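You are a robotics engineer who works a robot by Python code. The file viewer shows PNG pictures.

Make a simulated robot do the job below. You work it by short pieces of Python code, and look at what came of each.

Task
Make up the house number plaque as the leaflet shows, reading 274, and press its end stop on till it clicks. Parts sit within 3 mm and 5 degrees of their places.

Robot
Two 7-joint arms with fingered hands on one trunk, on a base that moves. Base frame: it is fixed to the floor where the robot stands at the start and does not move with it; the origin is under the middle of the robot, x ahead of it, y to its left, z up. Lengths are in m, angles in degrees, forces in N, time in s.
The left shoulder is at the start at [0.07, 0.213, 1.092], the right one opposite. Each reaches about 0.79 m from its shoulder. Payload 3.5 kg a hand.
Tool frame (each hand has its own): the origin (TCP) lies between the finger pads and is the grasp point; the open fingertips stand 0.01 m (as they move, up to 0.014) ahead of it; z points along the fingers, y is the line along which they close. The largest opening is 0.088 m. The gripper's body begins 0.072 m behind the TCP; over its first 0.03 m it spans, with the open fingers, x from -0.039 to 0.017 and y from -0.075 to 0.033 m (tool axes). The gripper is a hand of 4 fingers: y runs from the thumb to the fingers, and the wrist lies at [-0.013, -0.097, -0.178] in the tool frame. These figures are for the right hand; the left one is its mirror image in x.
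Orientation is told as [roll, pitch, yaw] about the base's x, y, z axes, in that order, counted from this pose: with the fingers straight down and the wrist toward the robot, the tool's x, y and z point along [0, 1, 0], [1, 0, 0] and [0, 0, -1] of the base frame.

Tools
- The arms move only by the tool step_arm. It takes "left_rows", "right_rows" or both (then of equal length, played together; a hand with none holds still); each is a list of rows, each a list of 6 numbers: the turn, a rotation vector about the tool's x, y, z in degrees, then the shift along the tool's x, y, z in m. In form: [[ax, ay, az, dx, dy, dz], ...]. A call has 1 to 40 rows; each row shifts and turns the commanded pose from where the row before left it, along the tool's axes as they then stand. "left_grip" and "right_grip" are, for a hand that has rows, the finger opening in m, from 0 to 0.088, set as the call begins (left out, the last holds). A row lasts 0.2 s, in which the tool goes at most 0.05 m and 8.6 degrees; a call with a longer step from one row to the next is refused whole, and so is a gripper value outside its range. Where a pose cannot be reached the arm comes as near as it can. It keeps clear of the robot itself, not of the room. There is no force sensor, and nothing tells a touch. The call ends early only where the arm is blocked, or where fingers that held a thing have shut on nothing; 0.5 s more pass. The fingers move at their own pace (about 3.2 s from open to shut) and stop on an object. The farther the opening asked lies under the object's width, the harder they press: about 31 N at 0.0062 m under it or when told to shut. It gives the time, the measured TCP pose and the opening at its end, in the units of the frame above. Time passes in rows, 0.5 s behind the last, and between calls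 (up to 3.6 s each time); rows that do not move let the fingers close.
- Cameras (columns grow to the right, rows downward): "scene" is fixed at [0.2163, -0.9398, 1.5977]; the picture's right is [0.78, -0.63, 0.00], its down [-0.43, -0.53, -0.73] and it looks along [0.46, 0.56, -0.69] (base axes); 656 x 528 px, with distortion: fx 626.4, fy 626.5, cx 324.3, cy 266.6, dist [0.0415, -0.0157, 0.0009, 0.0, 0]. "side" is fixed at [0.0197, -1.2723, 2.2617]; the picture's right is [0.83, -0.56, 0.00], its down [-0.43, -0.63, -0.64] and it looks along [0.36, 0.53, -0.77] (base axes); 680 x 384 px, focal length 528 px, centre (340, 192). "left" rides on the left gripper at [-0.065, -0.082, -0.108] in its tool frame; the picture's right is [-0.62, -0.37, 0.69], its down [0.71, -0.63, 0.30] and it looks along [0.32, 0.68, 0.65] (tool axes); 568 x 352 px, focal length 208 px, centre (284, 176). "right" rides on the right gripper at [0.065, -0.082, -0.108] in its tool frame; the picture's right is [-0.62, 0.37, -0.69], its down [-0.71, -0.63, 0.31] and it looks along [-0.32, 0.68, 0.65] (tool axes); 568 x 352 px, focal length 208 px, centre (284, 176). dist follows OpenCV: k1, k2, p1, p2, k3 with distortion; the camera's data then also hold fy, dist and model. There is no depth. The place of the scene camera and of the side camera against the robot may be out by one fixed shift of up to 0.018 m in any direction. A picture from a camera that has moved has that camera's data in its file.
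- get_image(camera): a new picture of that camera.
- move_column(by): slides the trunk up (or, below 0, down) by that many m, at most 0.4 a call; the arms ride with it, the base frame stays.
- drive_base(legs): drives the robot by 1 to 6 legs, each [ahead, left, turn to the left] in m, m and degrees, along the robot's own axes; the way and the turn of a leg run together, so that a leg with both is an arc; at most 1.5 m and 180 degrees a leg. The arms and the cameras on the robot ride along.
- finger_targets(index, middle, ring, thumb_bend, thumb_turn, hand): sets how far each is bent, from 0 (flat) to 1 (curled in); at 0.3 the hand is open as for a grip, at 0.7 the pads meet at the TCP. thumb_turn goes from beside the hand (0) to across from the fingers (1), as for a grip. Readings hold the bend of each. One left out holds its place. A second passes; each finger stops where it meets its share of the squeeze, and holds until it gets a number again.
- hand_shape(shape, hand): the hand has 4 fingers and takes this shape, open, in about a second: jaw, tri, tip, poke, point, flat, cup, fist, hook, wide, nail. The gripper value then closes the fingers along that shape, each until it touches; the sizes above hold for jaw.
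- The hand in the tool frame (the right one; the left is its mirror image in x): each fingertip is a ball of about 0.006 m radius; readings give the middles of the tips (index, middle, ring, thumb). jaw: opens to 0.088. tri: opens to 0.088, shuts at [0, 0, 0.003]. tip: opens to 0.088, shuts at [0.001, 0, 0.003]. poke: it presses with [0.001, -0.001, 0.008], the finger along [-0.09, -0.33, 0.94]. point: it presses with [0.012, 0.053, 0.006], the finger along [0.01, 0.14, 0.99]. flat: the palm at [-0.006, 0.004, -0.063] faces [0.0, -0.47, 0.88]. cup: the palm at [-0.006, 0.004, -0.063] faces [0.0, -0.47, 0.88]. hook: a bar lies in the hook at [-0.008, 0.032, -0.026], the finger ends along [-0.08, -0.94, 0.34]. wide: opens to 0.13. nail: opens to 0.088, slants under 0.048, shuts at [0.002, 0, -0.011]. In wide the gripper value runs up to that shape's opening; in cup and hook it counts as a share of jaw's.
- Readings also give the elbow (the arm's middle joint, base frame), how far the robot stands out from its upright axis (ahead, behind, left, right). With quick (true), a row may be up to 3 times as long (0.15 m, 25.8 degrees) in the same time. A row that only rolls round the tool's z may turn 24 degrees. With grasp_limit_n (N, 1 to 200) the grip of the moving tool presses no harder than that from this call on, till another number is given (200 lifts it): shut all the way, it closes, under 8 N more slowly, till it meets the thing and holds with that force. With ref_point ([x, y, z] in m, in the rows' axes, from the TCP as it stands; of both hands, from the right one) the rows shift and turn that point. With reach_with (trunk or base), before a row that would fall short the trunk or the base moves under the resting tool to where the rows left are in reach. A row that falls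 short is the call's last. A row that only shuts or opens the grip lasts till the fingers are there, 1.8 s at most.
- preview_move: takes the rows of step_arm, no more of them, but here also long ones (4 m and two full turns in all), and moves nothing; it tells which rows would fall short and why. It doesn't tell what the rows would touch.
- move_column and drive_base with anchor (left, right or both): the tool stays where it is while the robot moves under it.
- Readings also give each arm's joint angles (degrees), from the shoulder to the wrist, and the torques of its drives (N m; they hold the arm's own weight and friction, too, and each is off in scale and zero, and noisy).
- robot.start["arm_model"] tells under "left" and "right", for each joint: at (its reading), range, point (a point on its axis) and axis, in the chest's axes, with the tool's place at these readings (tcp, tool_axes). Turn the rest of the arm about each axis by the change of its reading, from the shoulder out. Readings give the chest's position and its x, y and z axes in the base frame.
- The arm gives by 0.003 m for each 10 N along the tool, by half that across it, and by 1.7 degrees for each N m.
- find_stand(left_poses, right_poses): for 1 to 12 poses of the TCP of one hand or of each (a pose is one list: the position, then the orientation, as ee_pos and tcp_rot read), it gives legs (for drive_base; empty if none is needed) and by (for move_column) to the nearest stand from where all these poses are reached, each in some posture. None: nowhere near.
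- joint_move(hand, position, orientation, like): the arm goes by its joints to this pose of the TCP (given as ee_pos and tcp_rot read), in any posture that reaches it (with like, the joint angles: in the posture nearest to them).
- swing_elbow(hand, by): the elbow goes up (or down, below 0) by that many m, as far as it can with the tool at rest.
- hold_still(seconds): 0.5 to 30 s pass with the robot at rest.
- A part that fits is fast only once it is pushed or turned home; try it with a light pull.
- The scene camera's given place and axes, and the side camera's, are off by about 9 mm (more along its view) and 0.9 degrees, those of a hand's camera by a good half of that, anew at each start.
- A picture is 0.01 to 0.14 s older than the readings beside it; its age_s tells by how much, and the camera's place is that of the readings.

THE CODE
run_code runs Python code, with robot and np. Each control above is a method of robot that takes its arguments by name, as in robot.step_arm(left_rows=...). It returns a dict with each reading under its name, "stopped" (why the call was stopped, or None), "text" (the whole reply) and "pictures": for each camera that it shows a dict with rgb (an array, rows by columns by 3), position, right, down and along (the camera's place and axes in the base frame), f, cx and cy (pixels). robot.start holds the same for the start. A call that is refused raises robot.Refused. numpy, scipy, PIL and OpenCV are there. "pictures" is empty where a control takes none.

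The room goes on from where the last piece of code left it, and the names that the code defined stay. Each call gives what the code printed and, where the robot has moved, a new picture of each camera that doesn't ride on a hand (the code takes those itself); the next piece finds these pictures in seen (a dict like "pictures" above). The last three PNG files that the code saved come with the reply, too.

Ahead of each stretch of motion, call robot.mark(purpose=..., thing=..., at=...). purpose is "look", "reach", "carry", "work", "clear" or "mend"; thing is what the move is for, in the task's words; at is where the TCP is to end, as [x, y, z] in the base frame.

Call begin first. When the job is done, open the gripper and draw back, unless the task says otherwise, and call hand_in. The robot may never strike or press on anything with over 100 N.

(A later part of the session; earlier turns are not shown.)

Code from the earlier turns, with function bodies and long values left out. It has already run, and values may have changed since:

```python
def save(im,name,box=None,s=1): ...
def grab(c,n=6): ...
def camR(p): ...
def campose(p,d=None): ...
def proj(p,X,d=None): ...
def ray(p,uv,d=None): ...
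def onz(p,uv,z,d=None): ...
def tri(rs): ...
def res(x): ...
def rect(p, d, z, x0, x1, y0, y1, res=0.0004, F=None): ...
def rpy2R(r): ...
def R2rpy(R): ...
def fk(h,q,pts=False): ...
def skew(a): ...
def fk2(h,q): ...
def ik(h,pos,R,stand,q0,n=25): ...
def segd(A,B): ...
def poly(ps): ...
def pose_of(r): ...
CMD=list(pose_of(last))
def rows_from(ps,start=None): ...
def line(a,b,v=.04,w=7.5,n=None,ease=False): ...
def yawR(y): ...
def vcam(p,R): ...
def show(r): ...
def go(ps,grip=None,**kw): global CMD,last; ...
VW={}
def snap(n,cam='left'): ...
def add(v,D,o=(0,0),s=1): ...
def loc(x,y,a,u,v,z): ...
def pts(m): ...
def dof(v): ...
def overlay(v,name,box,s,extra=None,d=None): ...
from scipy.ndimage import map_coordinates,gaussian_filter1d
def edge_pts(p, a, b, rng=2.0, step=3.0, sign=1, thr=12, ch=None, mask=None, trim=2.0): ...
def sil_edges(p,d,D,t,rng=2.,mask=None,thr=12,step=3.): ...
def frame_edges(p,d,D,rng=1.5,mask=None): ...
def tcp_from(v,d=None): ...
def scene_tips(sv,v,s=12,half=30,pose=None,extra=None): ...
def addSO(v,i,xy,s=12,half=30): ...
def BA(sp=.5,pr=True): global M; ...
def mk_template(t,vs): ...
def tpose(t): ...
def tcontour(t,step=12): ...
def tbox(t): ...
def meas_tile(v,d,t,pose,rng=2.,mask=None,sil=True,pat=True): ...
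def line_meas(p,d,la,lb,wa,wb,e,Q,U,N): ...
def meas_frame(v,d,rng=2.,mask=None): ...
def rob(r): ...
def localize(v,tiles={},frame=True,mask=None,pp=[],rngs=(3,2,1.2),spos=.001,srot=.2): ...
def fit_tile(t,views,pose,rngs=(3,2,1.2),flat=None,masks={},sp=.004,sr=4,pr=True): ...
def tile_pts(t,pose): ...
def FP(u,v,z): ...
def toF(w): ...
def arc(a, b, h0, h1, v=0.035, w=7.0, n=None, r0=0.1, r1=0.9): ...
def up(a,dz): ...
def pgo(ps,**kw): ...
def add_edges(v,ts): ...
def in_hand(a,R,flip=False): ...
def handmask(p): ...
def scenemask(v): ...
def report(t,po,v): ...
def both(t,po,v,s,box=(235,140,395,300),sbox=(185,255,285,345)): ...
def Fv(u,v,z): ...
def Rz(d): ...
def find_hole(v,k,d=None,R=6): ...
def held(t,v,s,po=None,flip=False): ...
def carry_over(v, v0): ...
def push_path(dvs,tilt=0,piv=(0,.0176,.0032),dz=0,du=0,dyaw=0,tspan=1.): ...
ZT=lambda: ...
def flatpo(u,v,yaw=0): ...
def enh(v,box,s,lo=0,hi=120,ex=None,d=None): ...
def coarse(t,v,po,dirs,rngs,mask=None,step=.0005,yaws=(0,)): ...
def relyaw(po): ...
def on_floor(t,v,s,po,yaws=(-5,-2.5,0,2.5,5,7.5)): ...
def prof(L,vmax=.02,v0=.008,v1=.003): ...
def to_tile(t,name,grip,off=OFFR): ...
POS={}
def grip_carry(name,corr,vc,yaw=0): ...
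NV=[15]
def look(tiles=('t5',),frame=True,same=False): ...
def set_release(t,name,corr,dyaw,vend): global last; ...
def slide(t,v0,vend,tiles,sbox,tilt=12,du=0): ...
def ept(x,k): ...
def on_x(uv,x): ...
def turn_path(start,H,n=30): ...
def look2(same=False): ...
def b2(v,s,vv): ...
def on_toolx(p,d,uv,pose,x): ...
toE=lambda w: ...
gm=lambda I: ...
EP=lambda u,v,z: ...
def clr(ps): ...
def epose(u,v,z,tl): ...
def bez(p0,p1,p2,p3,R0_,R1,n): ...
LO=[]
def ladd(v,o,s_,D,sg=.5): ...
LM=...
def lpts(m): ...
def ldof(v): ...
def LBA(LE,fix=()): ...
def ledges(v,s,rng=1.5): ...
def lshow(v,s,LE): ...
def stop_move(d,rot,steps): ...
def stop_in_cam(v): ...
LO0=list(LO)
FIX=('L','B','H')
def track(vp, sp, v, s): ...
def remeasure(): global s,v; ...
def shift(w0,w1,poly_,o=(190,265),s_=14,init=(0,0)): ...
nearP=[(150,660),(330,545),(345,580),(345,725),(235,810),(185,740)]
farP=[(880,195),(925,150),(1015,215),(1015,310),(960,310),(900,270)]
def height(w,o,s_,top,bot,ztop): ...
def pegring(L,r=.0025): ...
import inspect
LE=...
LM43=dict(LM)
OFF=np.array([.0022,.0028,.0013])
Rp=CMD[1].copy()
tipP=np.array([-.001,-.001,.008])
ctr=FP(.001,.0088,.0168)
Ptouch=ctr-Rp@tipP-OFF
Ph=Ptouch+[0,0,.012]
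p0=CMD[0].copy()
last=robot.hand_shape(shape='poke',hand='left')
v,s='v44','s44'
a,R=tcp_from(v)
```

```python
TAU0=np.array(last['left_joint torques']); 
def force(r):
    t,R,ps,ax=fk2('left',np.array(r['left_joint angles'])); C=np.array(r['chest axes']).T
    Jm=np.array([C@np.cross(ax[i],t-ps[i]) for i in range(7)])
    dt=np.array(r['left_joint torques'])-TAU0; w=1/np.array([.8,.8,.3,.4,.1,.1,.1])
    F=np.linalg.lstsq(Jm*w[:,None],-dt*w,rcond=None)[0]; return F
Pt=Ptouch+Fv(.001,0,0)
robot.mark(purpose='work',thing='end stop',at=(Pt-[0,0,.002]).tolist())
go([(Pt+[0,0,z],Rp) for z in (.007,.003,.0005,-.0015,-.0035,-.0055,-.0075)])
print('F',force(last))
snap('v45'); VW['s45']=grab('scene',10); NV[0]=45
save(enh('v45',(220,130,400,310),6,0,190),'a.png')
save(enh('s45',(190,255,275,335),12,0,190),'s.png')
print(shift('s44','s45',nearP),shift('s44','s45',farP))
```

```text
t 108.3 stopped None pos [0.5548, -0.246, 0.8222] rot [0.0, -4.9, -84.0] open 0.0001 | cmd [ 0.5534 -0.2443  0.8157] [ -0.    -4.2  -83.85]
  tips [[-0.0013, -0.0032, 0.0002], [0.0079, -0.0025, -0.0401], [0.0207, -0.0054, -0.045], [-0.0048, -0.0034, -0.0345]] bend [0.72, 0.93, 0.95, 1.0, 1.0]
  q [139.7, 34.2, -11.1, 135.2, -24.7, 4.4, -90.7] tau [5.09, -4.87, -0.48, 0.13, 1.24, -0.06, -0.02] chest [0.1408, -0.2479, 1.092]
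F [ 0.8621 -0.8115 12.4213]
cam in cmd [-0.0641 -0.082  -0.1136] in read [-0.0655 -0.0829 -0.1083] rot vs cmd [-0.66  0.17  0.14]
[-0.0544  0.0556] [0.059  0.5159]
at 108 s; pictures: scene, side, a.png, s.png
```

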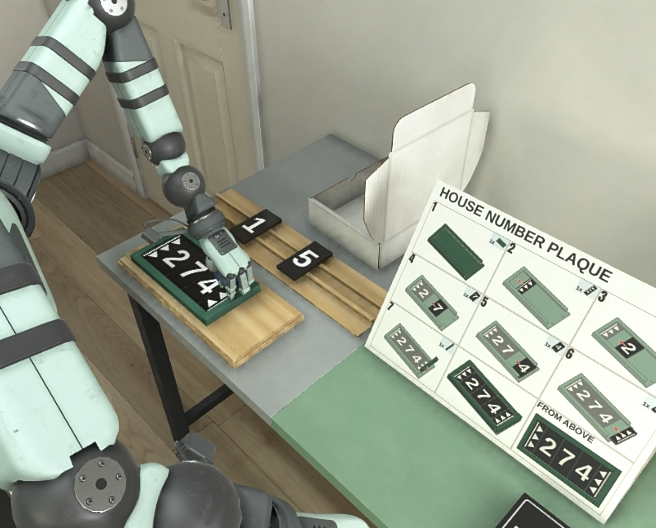

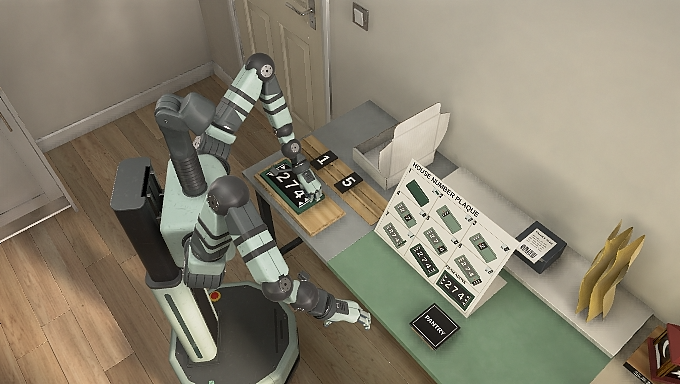

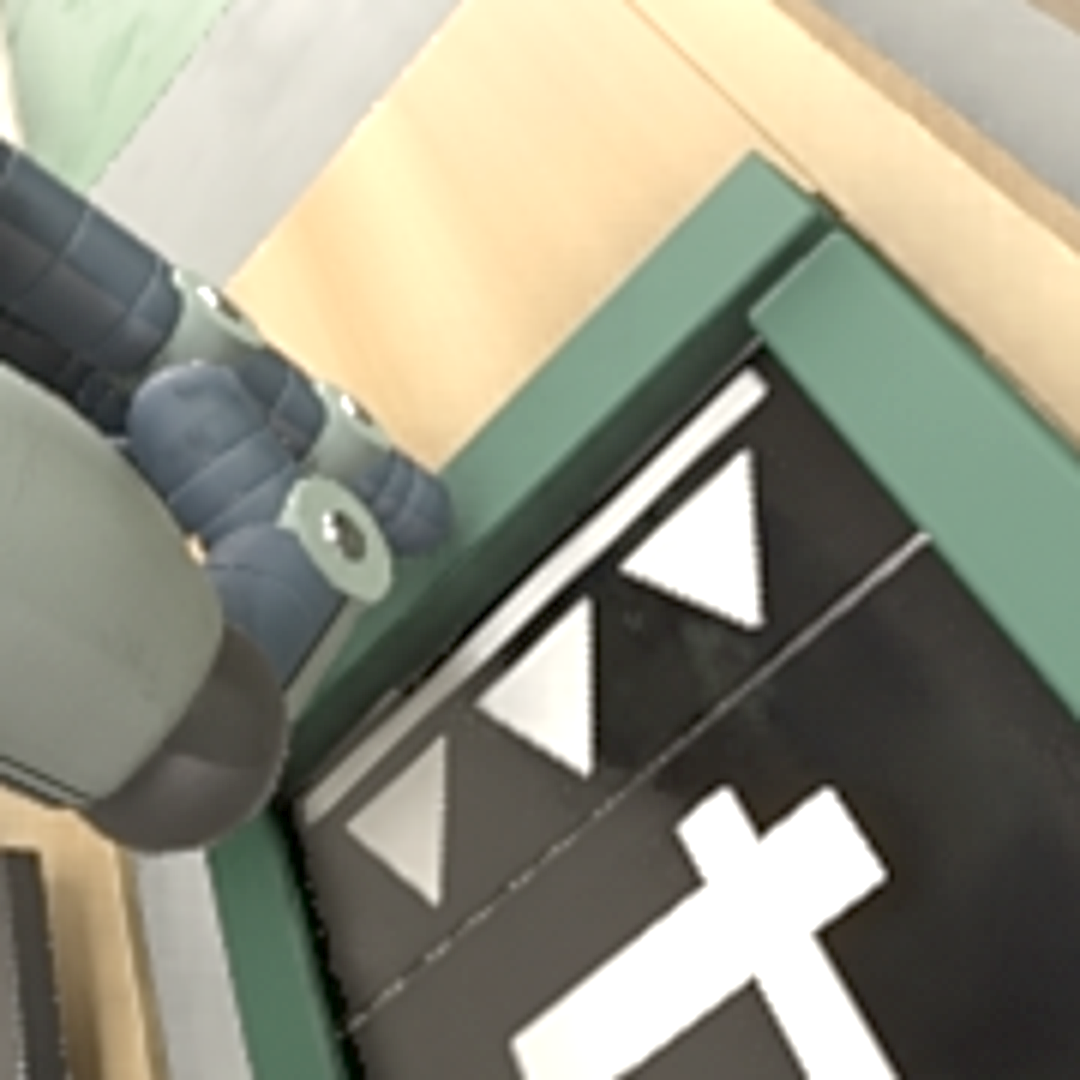

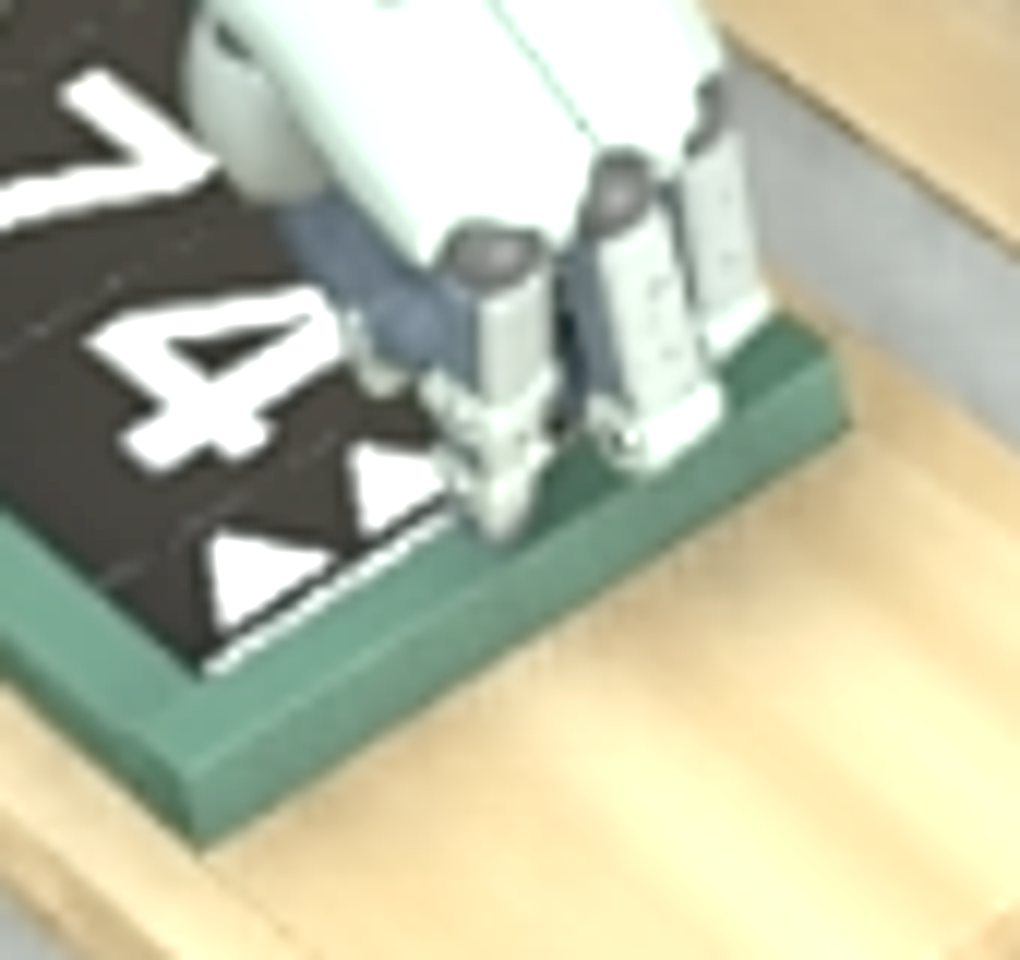

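```python
def edgeoff(s_,A,B,t0,t1,m=None):
    D,_=lpts(m or LM43); a,b=proj(VW[s_],[D[A]+(D[B]-D[A])*t0,D[A]+(D[B]-D[A])*t1],ldof(s_))
    t=(b-a)/np.linalg.norm(b-a); n=np.array([-t[1],t[0]]); 
    if n[1]<0:n=-n
    I=VW[s_]['rgb'].astype(float)[...,1]; ds=np.arange(-3,3.01,.05); ss=np.linspace(0,1,60)
    P=a+ss[:,None,None]*(b-a)+ds[None,:,None]*n
    pr=map_coordinates(I,[P[...,1]-.5,P[...,0]-.5],order=3).mean(0); g=np.abs(np.gradient(gaussian_filter1d(pr,4))); 
    dz=(proj(VW[s_],D[A]-[0,0,.001],ldof(s_))-proj(VW[s_],D[A],ldof(s_)))@n
    i=20+g[20:-20].argmax(); return ds[i]/dz
for s_ in ('s43','s44','s45'):
    print(s_,[round(float(edgeoff(s_,*e)),2) for e in (('NR','FR',.03,.35),('NR','FR',.85,.98),('FL','FR',.15,.85),('NL','NR',.15,.85),('fN','fF',.03,.4))])
v,s='v45','s45'
localize(v,{'t5':tpose('t5'),'t4':POS['t4'],'B2':POS['B2'],'t7':POS['t7']})
a,R=tcp_from(v); print(toF(a+R@np.array(last['left_fingertips'][0])))
save(enh(v,(320,135,390,205),16,0,190),'a.png')
save(np.vstack([np.hstack([enh(k,(192,303,222,330),18,40,170),enh(k,(242,270,272,297),18,40,170)]) for k in ('s44','s45')]),'s.png')
```

```text
s43 [2.44, -0.13, 0.35, -0.0, 0.4]
s44 [2.32, -0.39, 0.17, -0.0, 0.4]
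s45 [3.47, 0.64, 1.73, 1.63, 0.4]
v45 n 708 med err 0.28 d [-0.002   0.0017 -0.0012] [ 0.55  0.37 -0.34] tcp [ 0.5549 -0.2444  0.8236] [ -0.46  -5.05 -84.26] minus cmd [ 0.0015 -0.0001  0.0079]
[0.0007 0.0087 0.0235]
at 108 s; pictures: a.png, s.png
```

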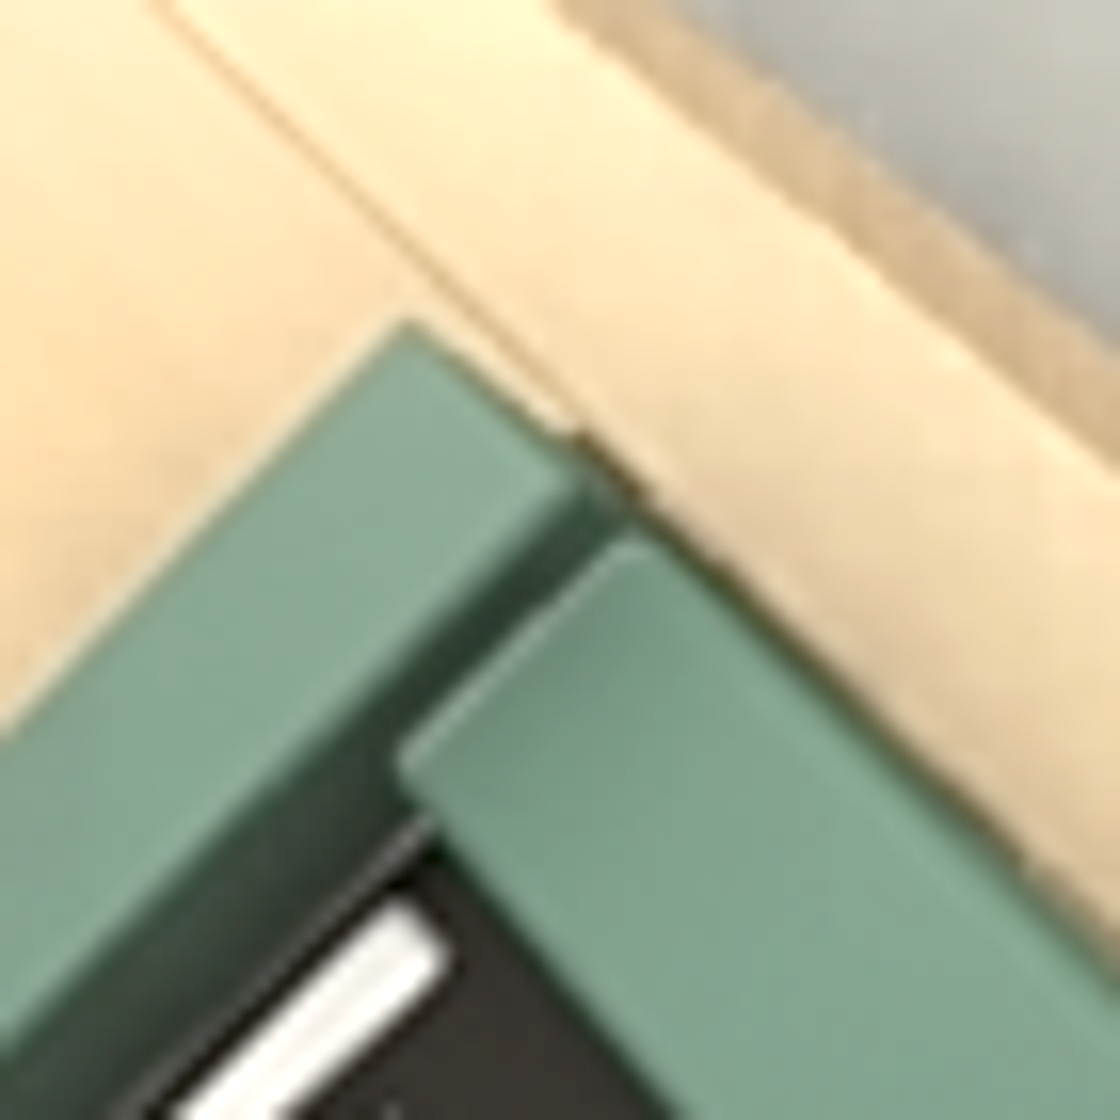

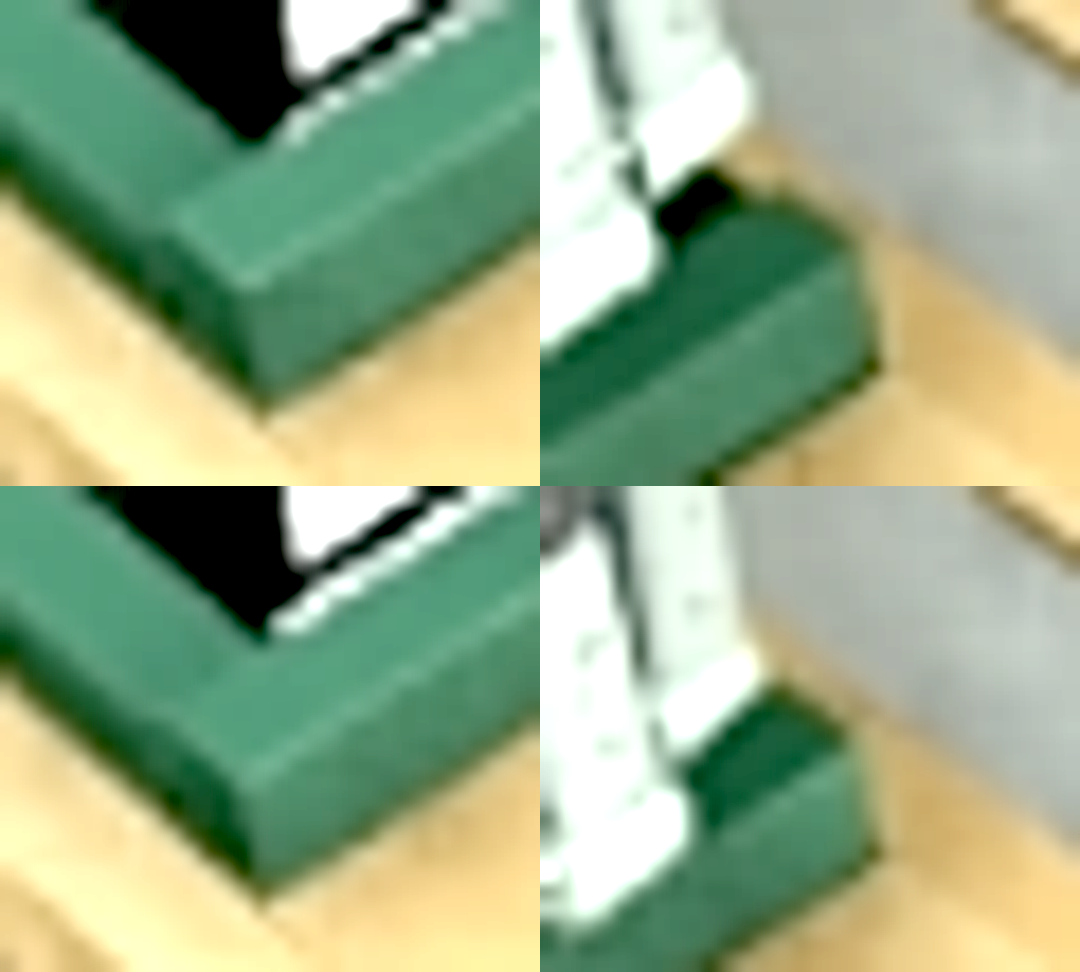

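```python
go([(Pt+[0,0,z],Rp) for z in (-.010,-.0125,-.015)])
print('F',force(last))
snap('v46'); VW['s46']=grab('scene',10); NV[0]=46
for s_ in ('s44','s45','s46'):
    print(s_,[round(float(edgeoff(s_,*e)),2) for e in (('NR','FR',.03,.35),('NR','FR',.85,.98),('FL','FR',.15,.85),('NL','NR',.15,.85),('fN','fF',.03,.4))])
v,s='v46','s46'
localize(v,{'t5':tpose('t5'),'t4':POS['t4'],'B2':POS['B2'],'t7':POS['t7']})
a,R=tcp_from(v); print(toF(a+R@np.array(last['left_fingertips'][0])))
save(enh(v,(220,130,400,310),6,0,190),'a.png')
save(enh(s,(190,255,275,335),12,0,190),'s.png')
```

```text
t 109.3 stopped None pos [0.5551, -0.2446, 0.8218] rot [0.2, -5.3, -83.8] open 0.0001 | cmd [ 0.5534 -0.2443  0.8082] [ -0.    -4.2  -83.85]
  tips [[-0.0031, -0.0041, 0.0015], [0.0079, -0.0025, -0.0401], [0.0207, -0.0054, -0.045], [-0.0048, -0.0034, -0.0345]] bend [0.73, 0.93, 0.95, 1.0, 1.0]
  q [139.1, 34.4, -10.8, 134.8, -25.1, 4.5, -90.9] tau [-0.47, -5.26, -3.1, 1.04, 3.66, -0.3, -0.12] chest [0.1395, -0.2471, 1.0915]
F [ 2.7666  0.3677 28.7035]
cam in cmd [-0.0644 -0.081  -0.1207] in read [-0.0656 -0.0804 -0.109 ] rot vs cmd [-1.12  0.11  0.01]
s44 [2.32, -0.39, 0.17, -0.0, 0.4]
s45 [3.47, 0.64, 1.73, 1.63, 0.4]
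s46 [3.47, 0.64, 1.73, 1.83, 0.4]
v46 n 693 med err 0.29 d [-0.0014  0.0023 -0.0004] [ 0.58  0.29 -0.16] tcp [ 0.5552 -0.2458  0.8232] [ -0.36  -5.52 -84.24] minus cmd [ 0.0018 -0.0015  0.0149]
[-0.001   0.0081  0.0216]
at 109 s; pictures: scene, side, a.png, s.png
```

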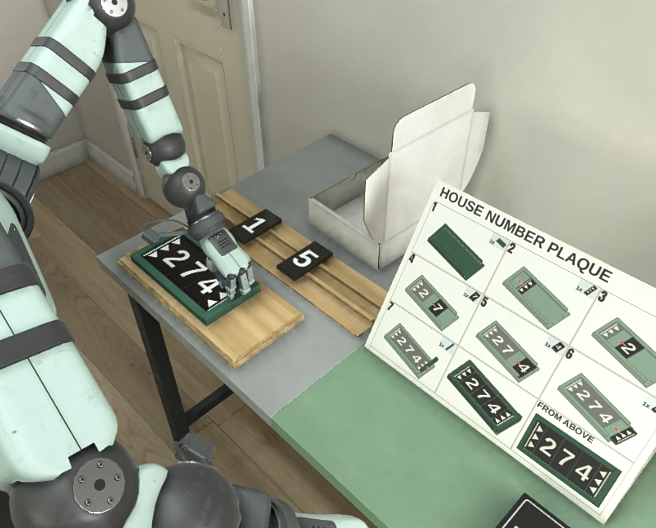

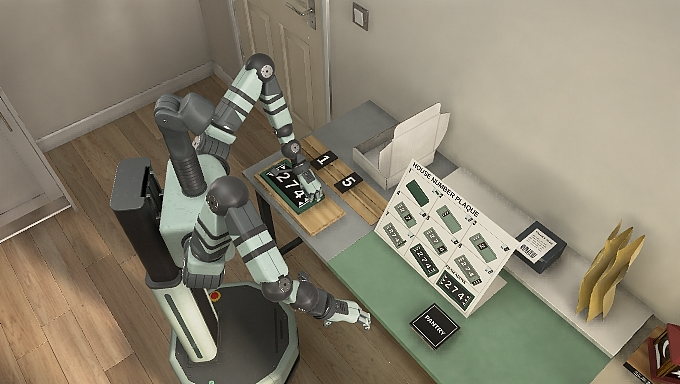

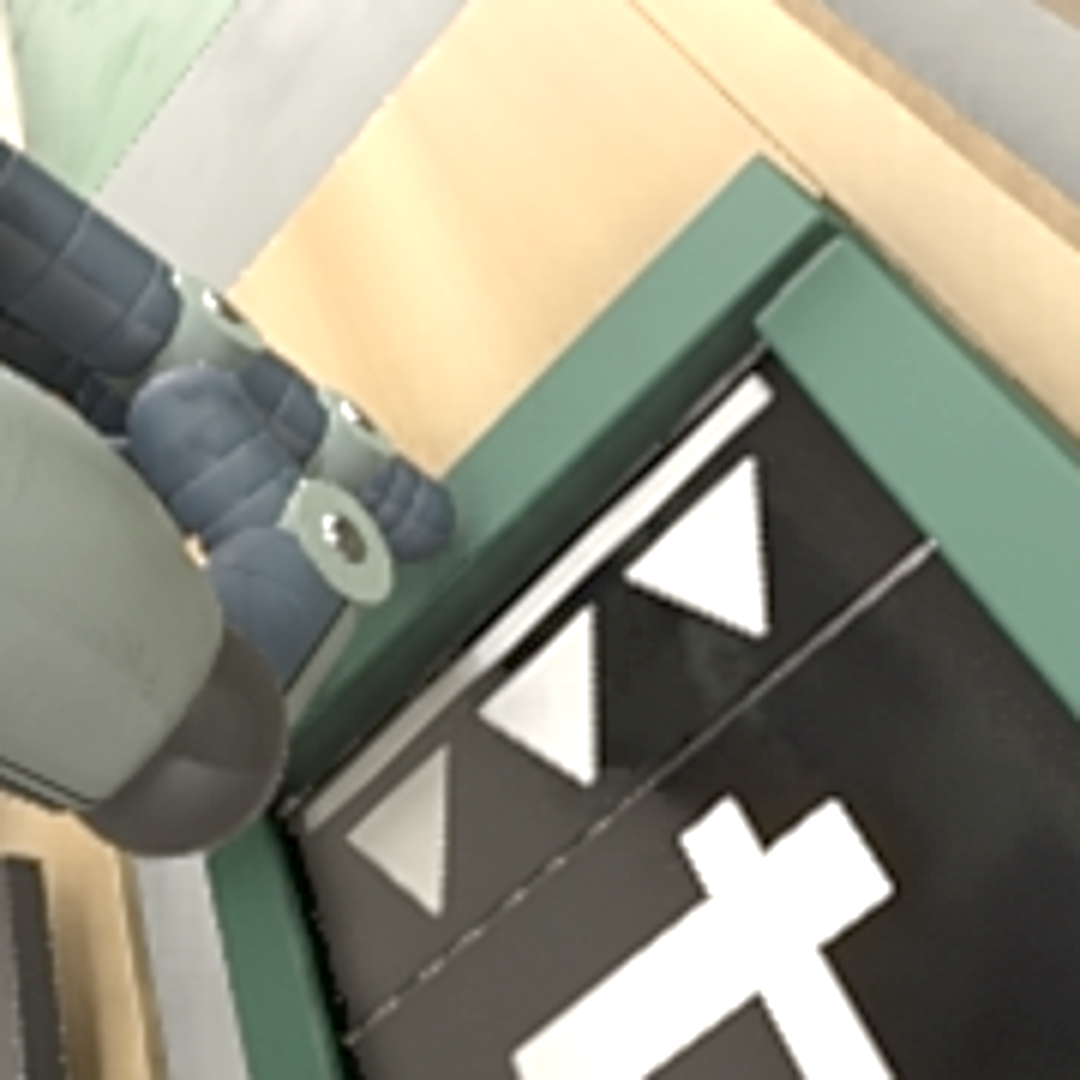

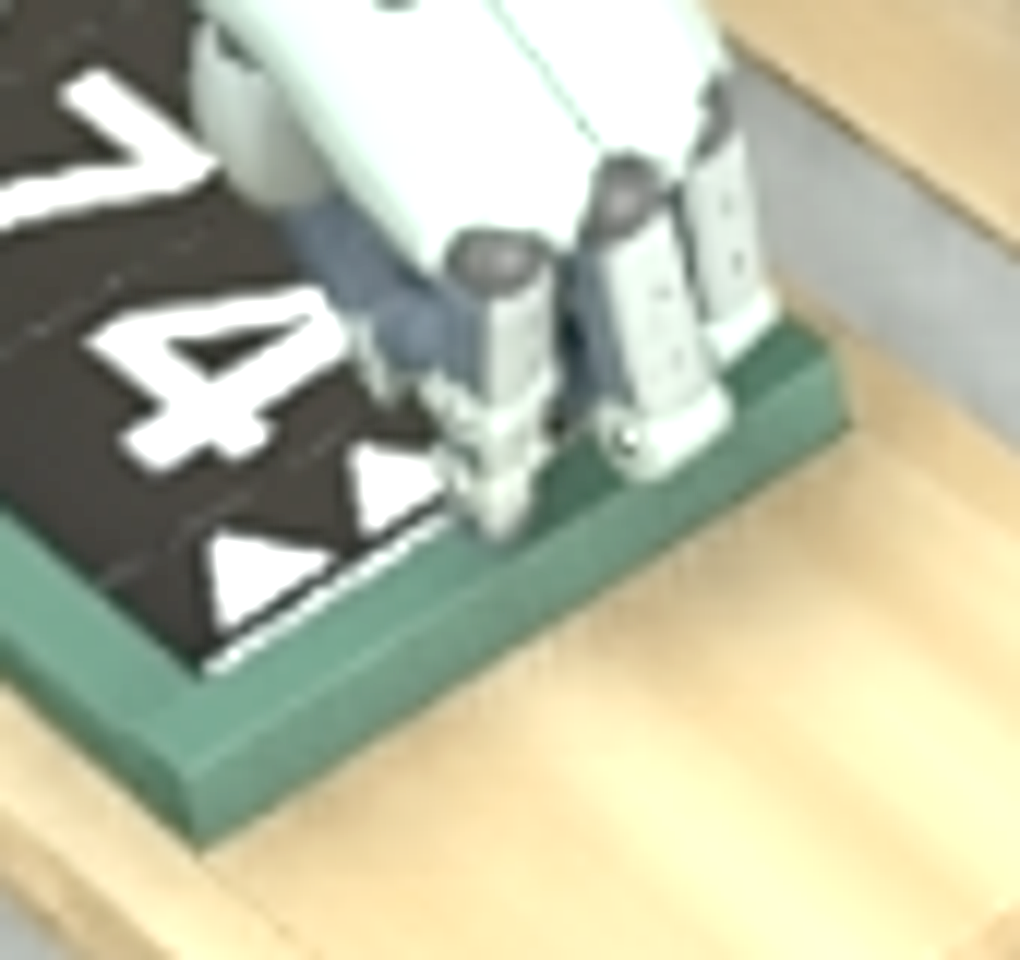

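```python
Rg=rpy2R([0,1,-83.85]); Pg=np.array([.5514,-.2458,.8170])
Ph=Pg+[0,0,.017]
robot.mark(purpose='reach',thing='end stop',at=Pg.tolist())
ps=[(Pt+[0,0,z],Rp) for z in (-.009,-.003,.003)]; ps+=line(ps[-1],(Ph,Rg),n=2)
print(robot.preview_move(left_rows=rows_from(ps+[(Pg,Rg)]))['text'][:300])
go(ps)
VW['s47']=grab('scene',10); snap('v47'); NV[0]=47
for s_ in ('s44','s46','s47'):
    print(s_,[round(float(edgeoff(s_,*e)),2) for e in (('NR','FR',.03,.35),('NR','FR',.85,.98),('FL','FR',.15,.85),('NL','NR',.15,.85),('fN','fF',.03,.4))])
v,s='v47','s47'
localize(v,{'t5':tpose('t5'),'t4':POS['t4'],'B2':POS['B2'],'t7':POS['t7']})
save(enh(v,(220,130,400,310),6,0,190),'a.png')
save(enh(s,(190,255,275,335),12,0,190),'s.png')
```

```text
every row is in reach
left fingertips at the last pose, as now bent (base frame): [[0.548, -0.24, 0.816], [0.558, -0.241, 0.857], [0.571, -0.236, 0.863], [0.546, -0.242, 0.851]]
t 110.8 stopped None pos [0.5521, -0.2434, 0.8344] rot [-0.1, 1.0, -83.9] open 0.0001 | cmd [ 0.5514 -0.2458  0.834 ] [  0.     1.   -83.85]
  tips [[-0.0022, 0.0015, 0.0031], [0.0079, -0.0025, -0.0401], [0.0207, -0.0054, -0.045], [-0.0048, -0.0034, -0.0345]] bend [0.71, 0.93, 0.95, 1.0, 1.0]
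  q [144.0, 27.5, -9.6, 136.7, -20.0, 3.5, -82.7] tau [8.79, -3.61, 1.7, -1.01, -0.8, -0.12, 0.1] chest [0.1429, -0.2498, 1.092]
cam in cmd [-0.0624 -0.084  -0.1097] in read [-0.0636 -0.0816 -0.1092] rot vs cmd [-0.05 -0.1   0.04]
s44 [2.32, -0.39, 0.17, -0.0, 0.4]
s46 [3.47, 0.64, 1.73, 1.83, 0.4]
s47 [3.09, 0.39, 1.56, 1.43, 0.4]
v47 n 722 med err 0.23 d [-0.0002  0.0009 -0.0011] [ 0.41  0.39 -0.04] tcp [ 0.5525 -0.243   0.8357] [ -0.54   0.96 -84.26] minus cmd [0.0011 0.0028 0.0017]
at 111 s; pictures: scene, side, a.png, s.png
```

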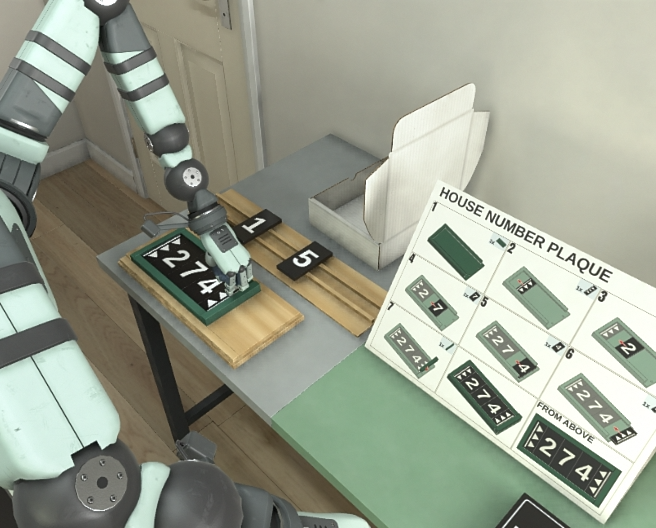

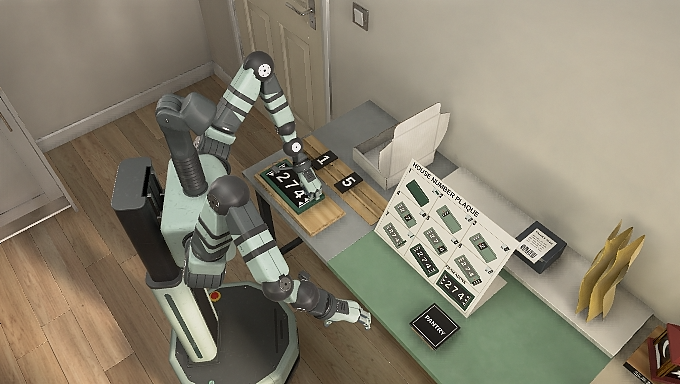

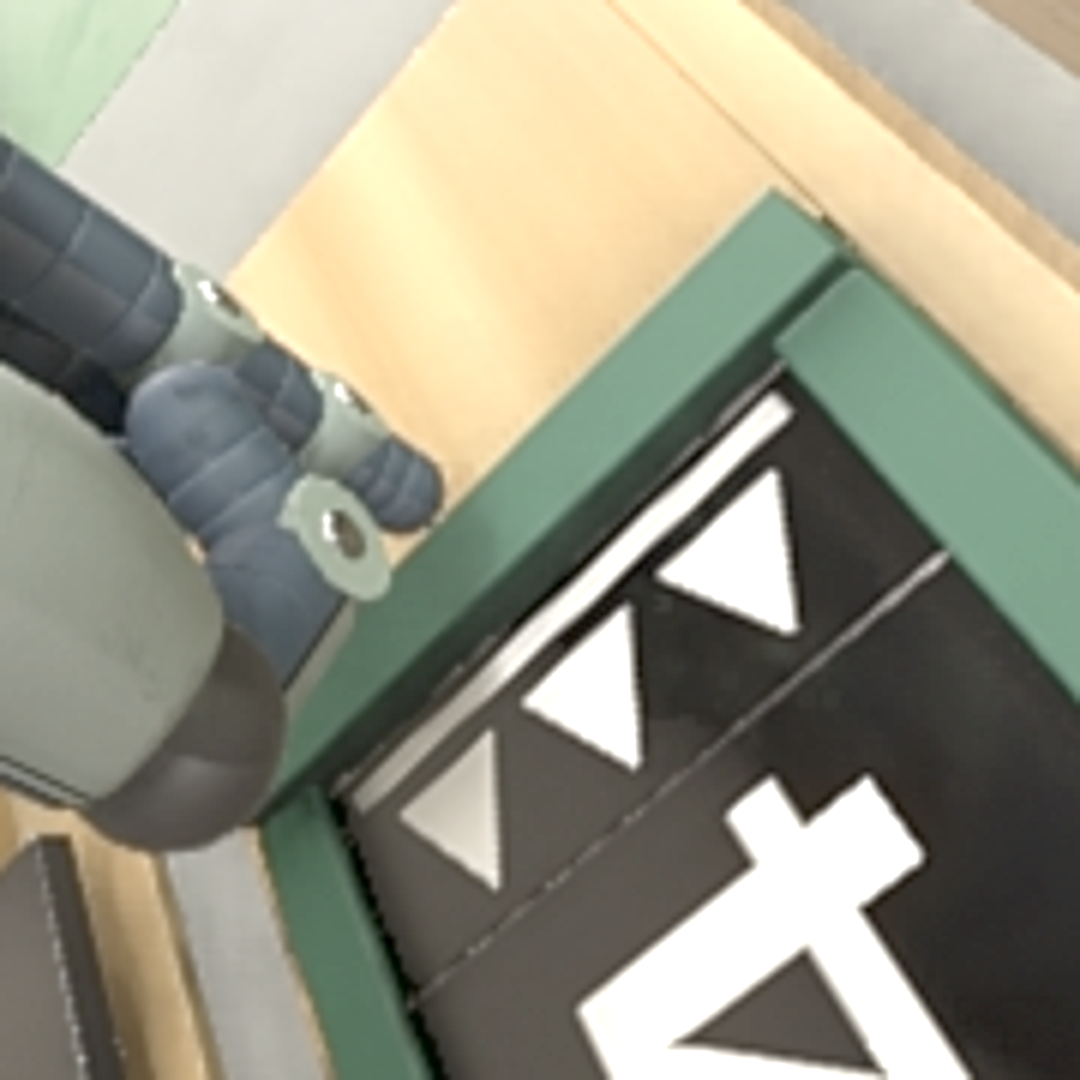

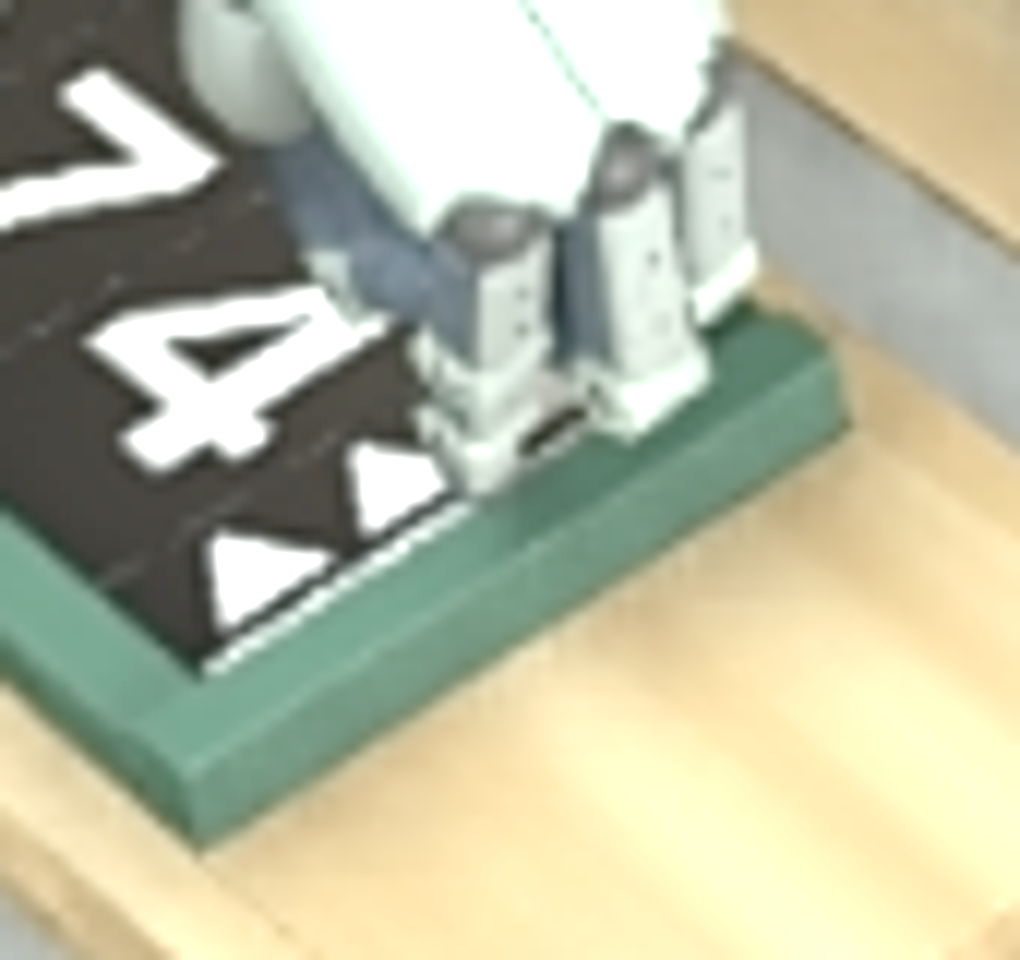

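```python
last=robot.hand_shape(shape='tri',hand='left'); show(last)
TAU0=np.array(last['left_joint torques'])
go(line((Ph,Rg),(Pg+[0,0,.0008],Rg),n=12,ease=True),grip=0.019,grasp_limit_n=10)
print('F',force(last))
VW['s48']=grab('scene',10); snap('v48'); NV[0]=48
v,s='v48','s48'
localize(v,{'t5':tpose('t5'),'t4':POS['t4'],'B2':POS['B2'],'t7':POS['t7']})
a,R=tcp_from(v); print([toF(a+R@np.array(t)) for t in last['left_fingertips']])
save(enh(v,(220,130,400,310),6,0,190),'a.png')
save(enh(s,(190,255,275,335),12,0,190),'s.png')
```

```text
t 111.7 stopped None pos [0.5519, -0.2431, 0.8327] rot [-0.1, 1.0, -83.8] open 0.0792 | cmd [ 0.5514 -0.2458  0.834 ] [  0.     1.   -83.85]
  tips [[-0.007, 0.0477, 0.0026], [0.0084, 0.0467, 0.0035], [0.0207, -0.0054, -0.045], [-0.0002, -0.048, 0.0018]] bend [0.32, 0.33, 0.95, 0.34, 0.98]
  q [144.0, 27.5, -9.7, 136.5, -20.0, 3.4, -82.7] tau [9.42, -3.22, 1.63, -0.78, -0.93, -0.02, 0.07] chest [0.1428, -0.2498, 1.092]
t 115.8 stopped None pos [0.5519, -0.2444, 0.8187] rot [-0.1, 1.0, -83.8] open 0.0199 | cmd [ 0.5514 -0.2458  0.8178] [  0.     1.   -83.85]
  tips [[-0.0074, 0.016, 0.0029], [0.0068, 0.0162, 0.0042], [0.0214, -0.0056, -0.0459], [0.0002, -0.016, 0.0029]] bend [0.61, 0.61, 0.95, 0.61, 1.0]
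  q [140.1, 28.3, -8.8, 135.5, -20.7, 5.4, -84.3] tau [9.68, -4.03, 2.15, -0.55, -0.86, 0.02, 0.1] chest [0.1429, -0.2497, 1.092]
F [-0.0185  1.446   2.5037]
cam in cmd [-0.0643 -0.0832 -0.1093] in read [-0.065  -0.0819 -0.1083] rot vs cmd [-0.04 -0.2  -0.01]
v48 n 606 med err 0.23 d [-0.0012  0.0023 -0.0008] [0.31 0.24 0.01] tcp [ 0.5527 -0.2434  0.8193] [ -0.47   0.94 -84.13] minus cmd [0.0013 0.0024 0.0015]
[array([-0.0075, -0.0092,  0.0165]), array([ 0.0067, -0.0093,  0.0151]), array([0.0216, 0.0117, 0.0654]), array([-0.0001,  0.0228,  0.017 ])]
at 116 s; pictures: scene, side, a.png, s.png
```

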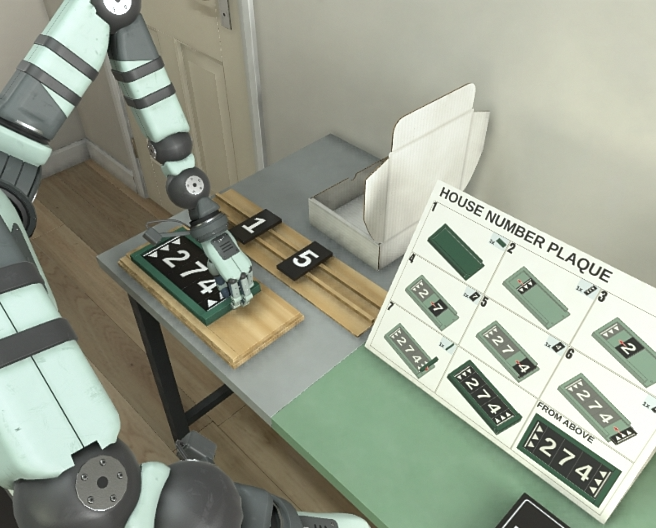

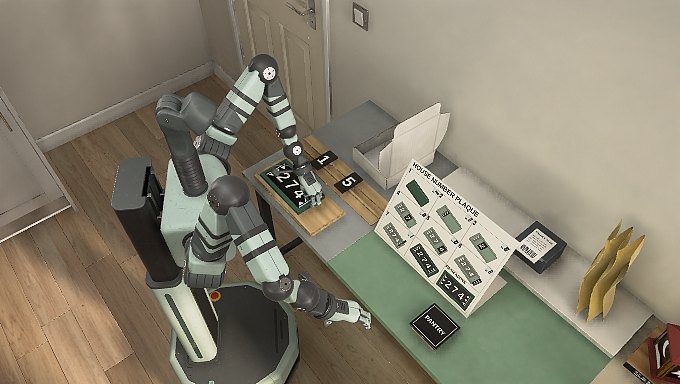

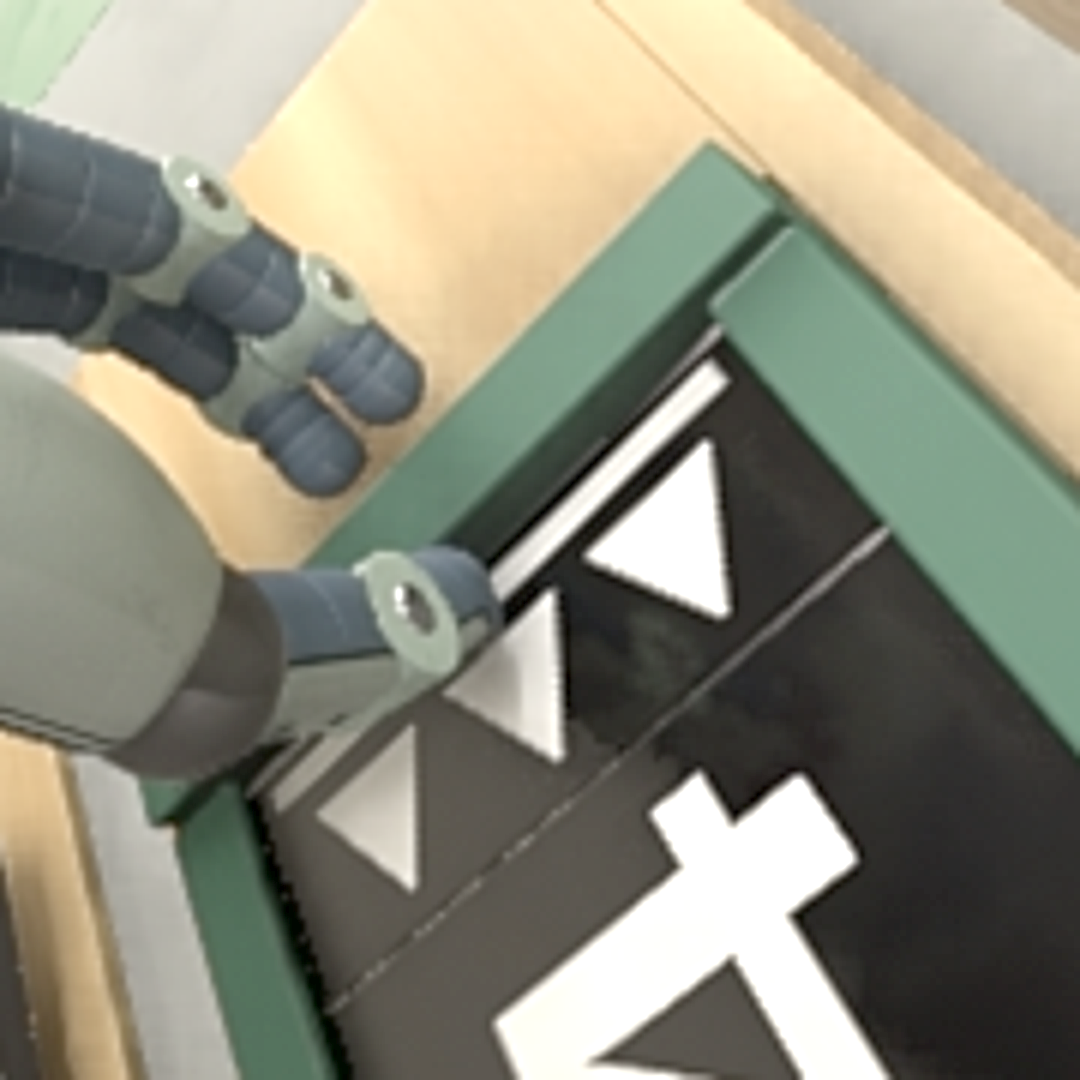

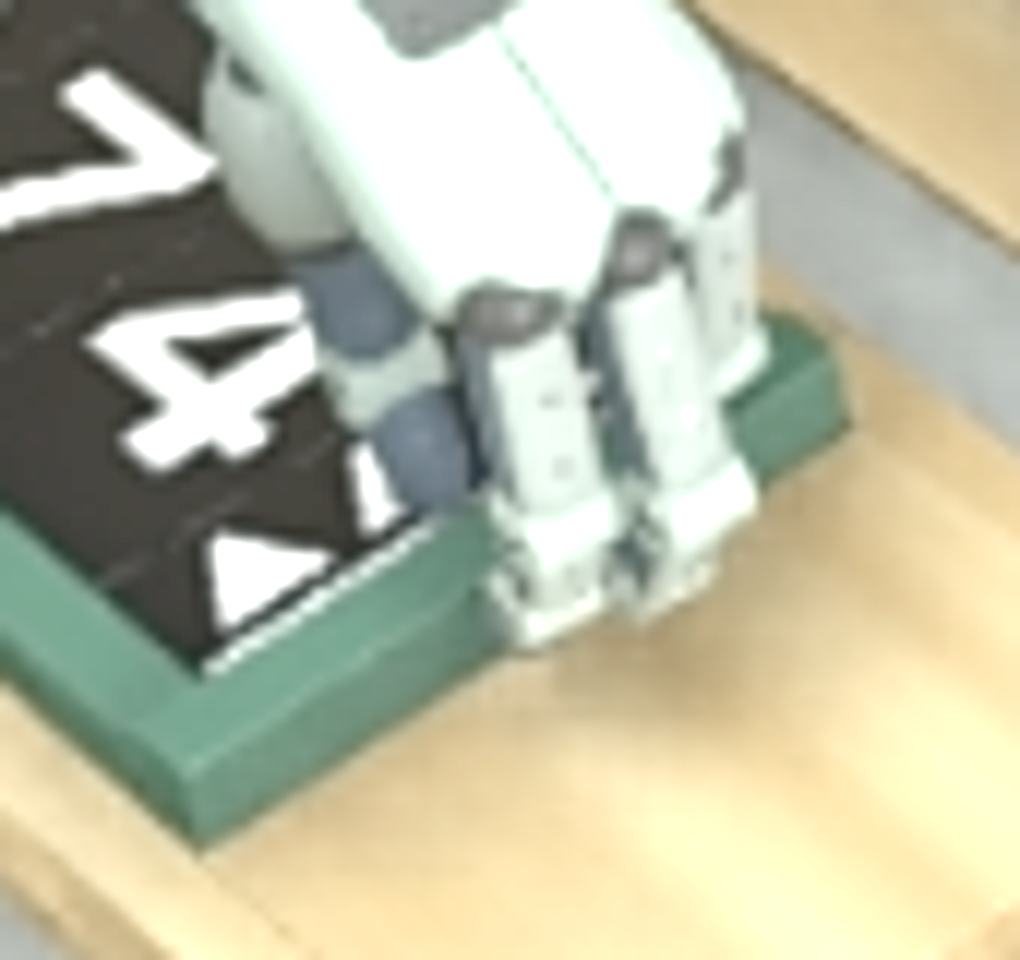

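```python
TAU0=np.array(last['left_joint torques'])
Pg2=Pg+Fv(0,.001,-.0005)
robot.mark(purpose='work',thing='end stop',at=(Pg2+[0,0,.0035]).tolist())
go([(Pg2,Rg)]*4,grip=0.0,grasp_limit_n=8)
print('F',force(last))
VW['s49']=grab('scene',10); snap('v49')
if last['left_opening']>.006:
    go([(Pg2+[0,0,z],Rg) for z in (.0012,.0024,.0035)])
    print('F',force(last))
VW['s50']=grab('scene',10); snap('v50'); NV[0]=50
for s_ in ('s44','s46','s47','s48','s49','s50'):
    print(s_,[round(float(edgeoff(s_,*e)),2) for e in (('NR','FR',.03,.35),('NR','FR',.85,.98),('FL','FR',.15,.85),('NL','NR',.15,.85),('fN','fF',.03,.4))])
for v in ('v49','v50'): localize(v,{'t5':tpose('t5'),'t4':POS['t4'],'B2':POS['B2'],'t7':POS['t7']})
s='s50'
save(np.hstack([enh(k,(250,140,370,280),6,0,190) for k in ('v49','v50')]),'a.png')
save(np.hstack([enh(k,(190,255,275,335),9,0,190) for k in ('s49','s50')]),'s.png')
```

```text
t 117.1 stopped None pos [0.5515, -0.2426, 0.8175] rot [-0.1, 1.0, -83.9] open 0.0098 | cmd [ 0.5513 -0.2448  0.8165] [  0.     1.   -83.85]
  tips [[-0.0069, 0.0115, 0.0034], [0.0074, 0.0103, 0.0031], [0.0211, -0.0063, -0.0493], [0.0009, -0.0113, 0.0021]] bend [0.66, 0.65, 0.97, 0.65, 1.0]
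  q [140.0, 28.4, -8.9, 135.6, -20.7, 5.5, -84.6] tau [9.37, -4.08, 1.3, -0.15, -0.41, -0.18, 0.1] chest [0.1427, -0.2498, 1.0921]
F [ 0.9236 -2.8688 -1.5596]
cam in cmd [-0.0644 -0.0846 -0.111 ] in read [-0.0651 -0.0824 -0.11  ] rot vs cmd [ 0.05 -0.06  0.05]
t 118.0 stopped None pos [0.5505, -0.243, 0.8204] rot [-0.1, 1.0, -83.9] open 0.0111 | cmd [ 0.5513 -0.2448  0.82  ] [  0.     1.   -83.85]
  tips [[-0.0077, 0.0093, 0.0022], [0.0085, 0.0091, 0.0039], [0.0203, -0.0051, -0.0525], [0.0002, -0.0079, 0.0009]] bend [0.69, 0.68, 1.0, 0.65, 1.0]
  q [140.6, 28.2, -9.0, 135.8, -20.6, 5.3, -84.3] tau [9.36, -4.03, 1.02, -0.43, -0.26, -0.22, 0.08] chest [0.1426, -0.25, 1.0921]
F [ 0.9022 -3.9922 -2.4001]
cam in cmd [-0.0641 -0.0832 -0.1085] in read [-0.0637 -0.0813 -0.108 ] rot vs cmd [-0.02  0.05  0.05]
s44 [2.32, -0.39, 0.17, -0.0, 0.4]
s46 [3.47, 0.64, 1.73, 1.83, 0.4]
s47 [3.09, 0.39, 1.56, 1.43, 0.4]
s48 [3.09, -4.37, 1.56, 1.43, 0.4]
s49 [3.09, 0.39, 1.56, 1.43, 0.4]
s50 [3.09, 0.39, 1.56, 1.43, 0.4]
v49 n 652 med err 0.29 d [-0.0015  0.0014 -0.    ] [ 0.43  0.4  -0.11] tcp [ 0.5519 -0.2422  0.8195] [ -0.55   1.03 -84.25] minus cmd [0.0006 0.0026 0.003 ]
v50 n 662 med err 0.24 d [-0.0019  0.0012 -0.0017] [ 0.46  0.47 -0.16] tcp [ 0.5518 -0.2428  0.822 ] [ -0.53   0.98 -84.25] minus cmd [0.0005 0.002  0.002 ]
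at 118 s; pictures: scene, side, a.png, s.png
```

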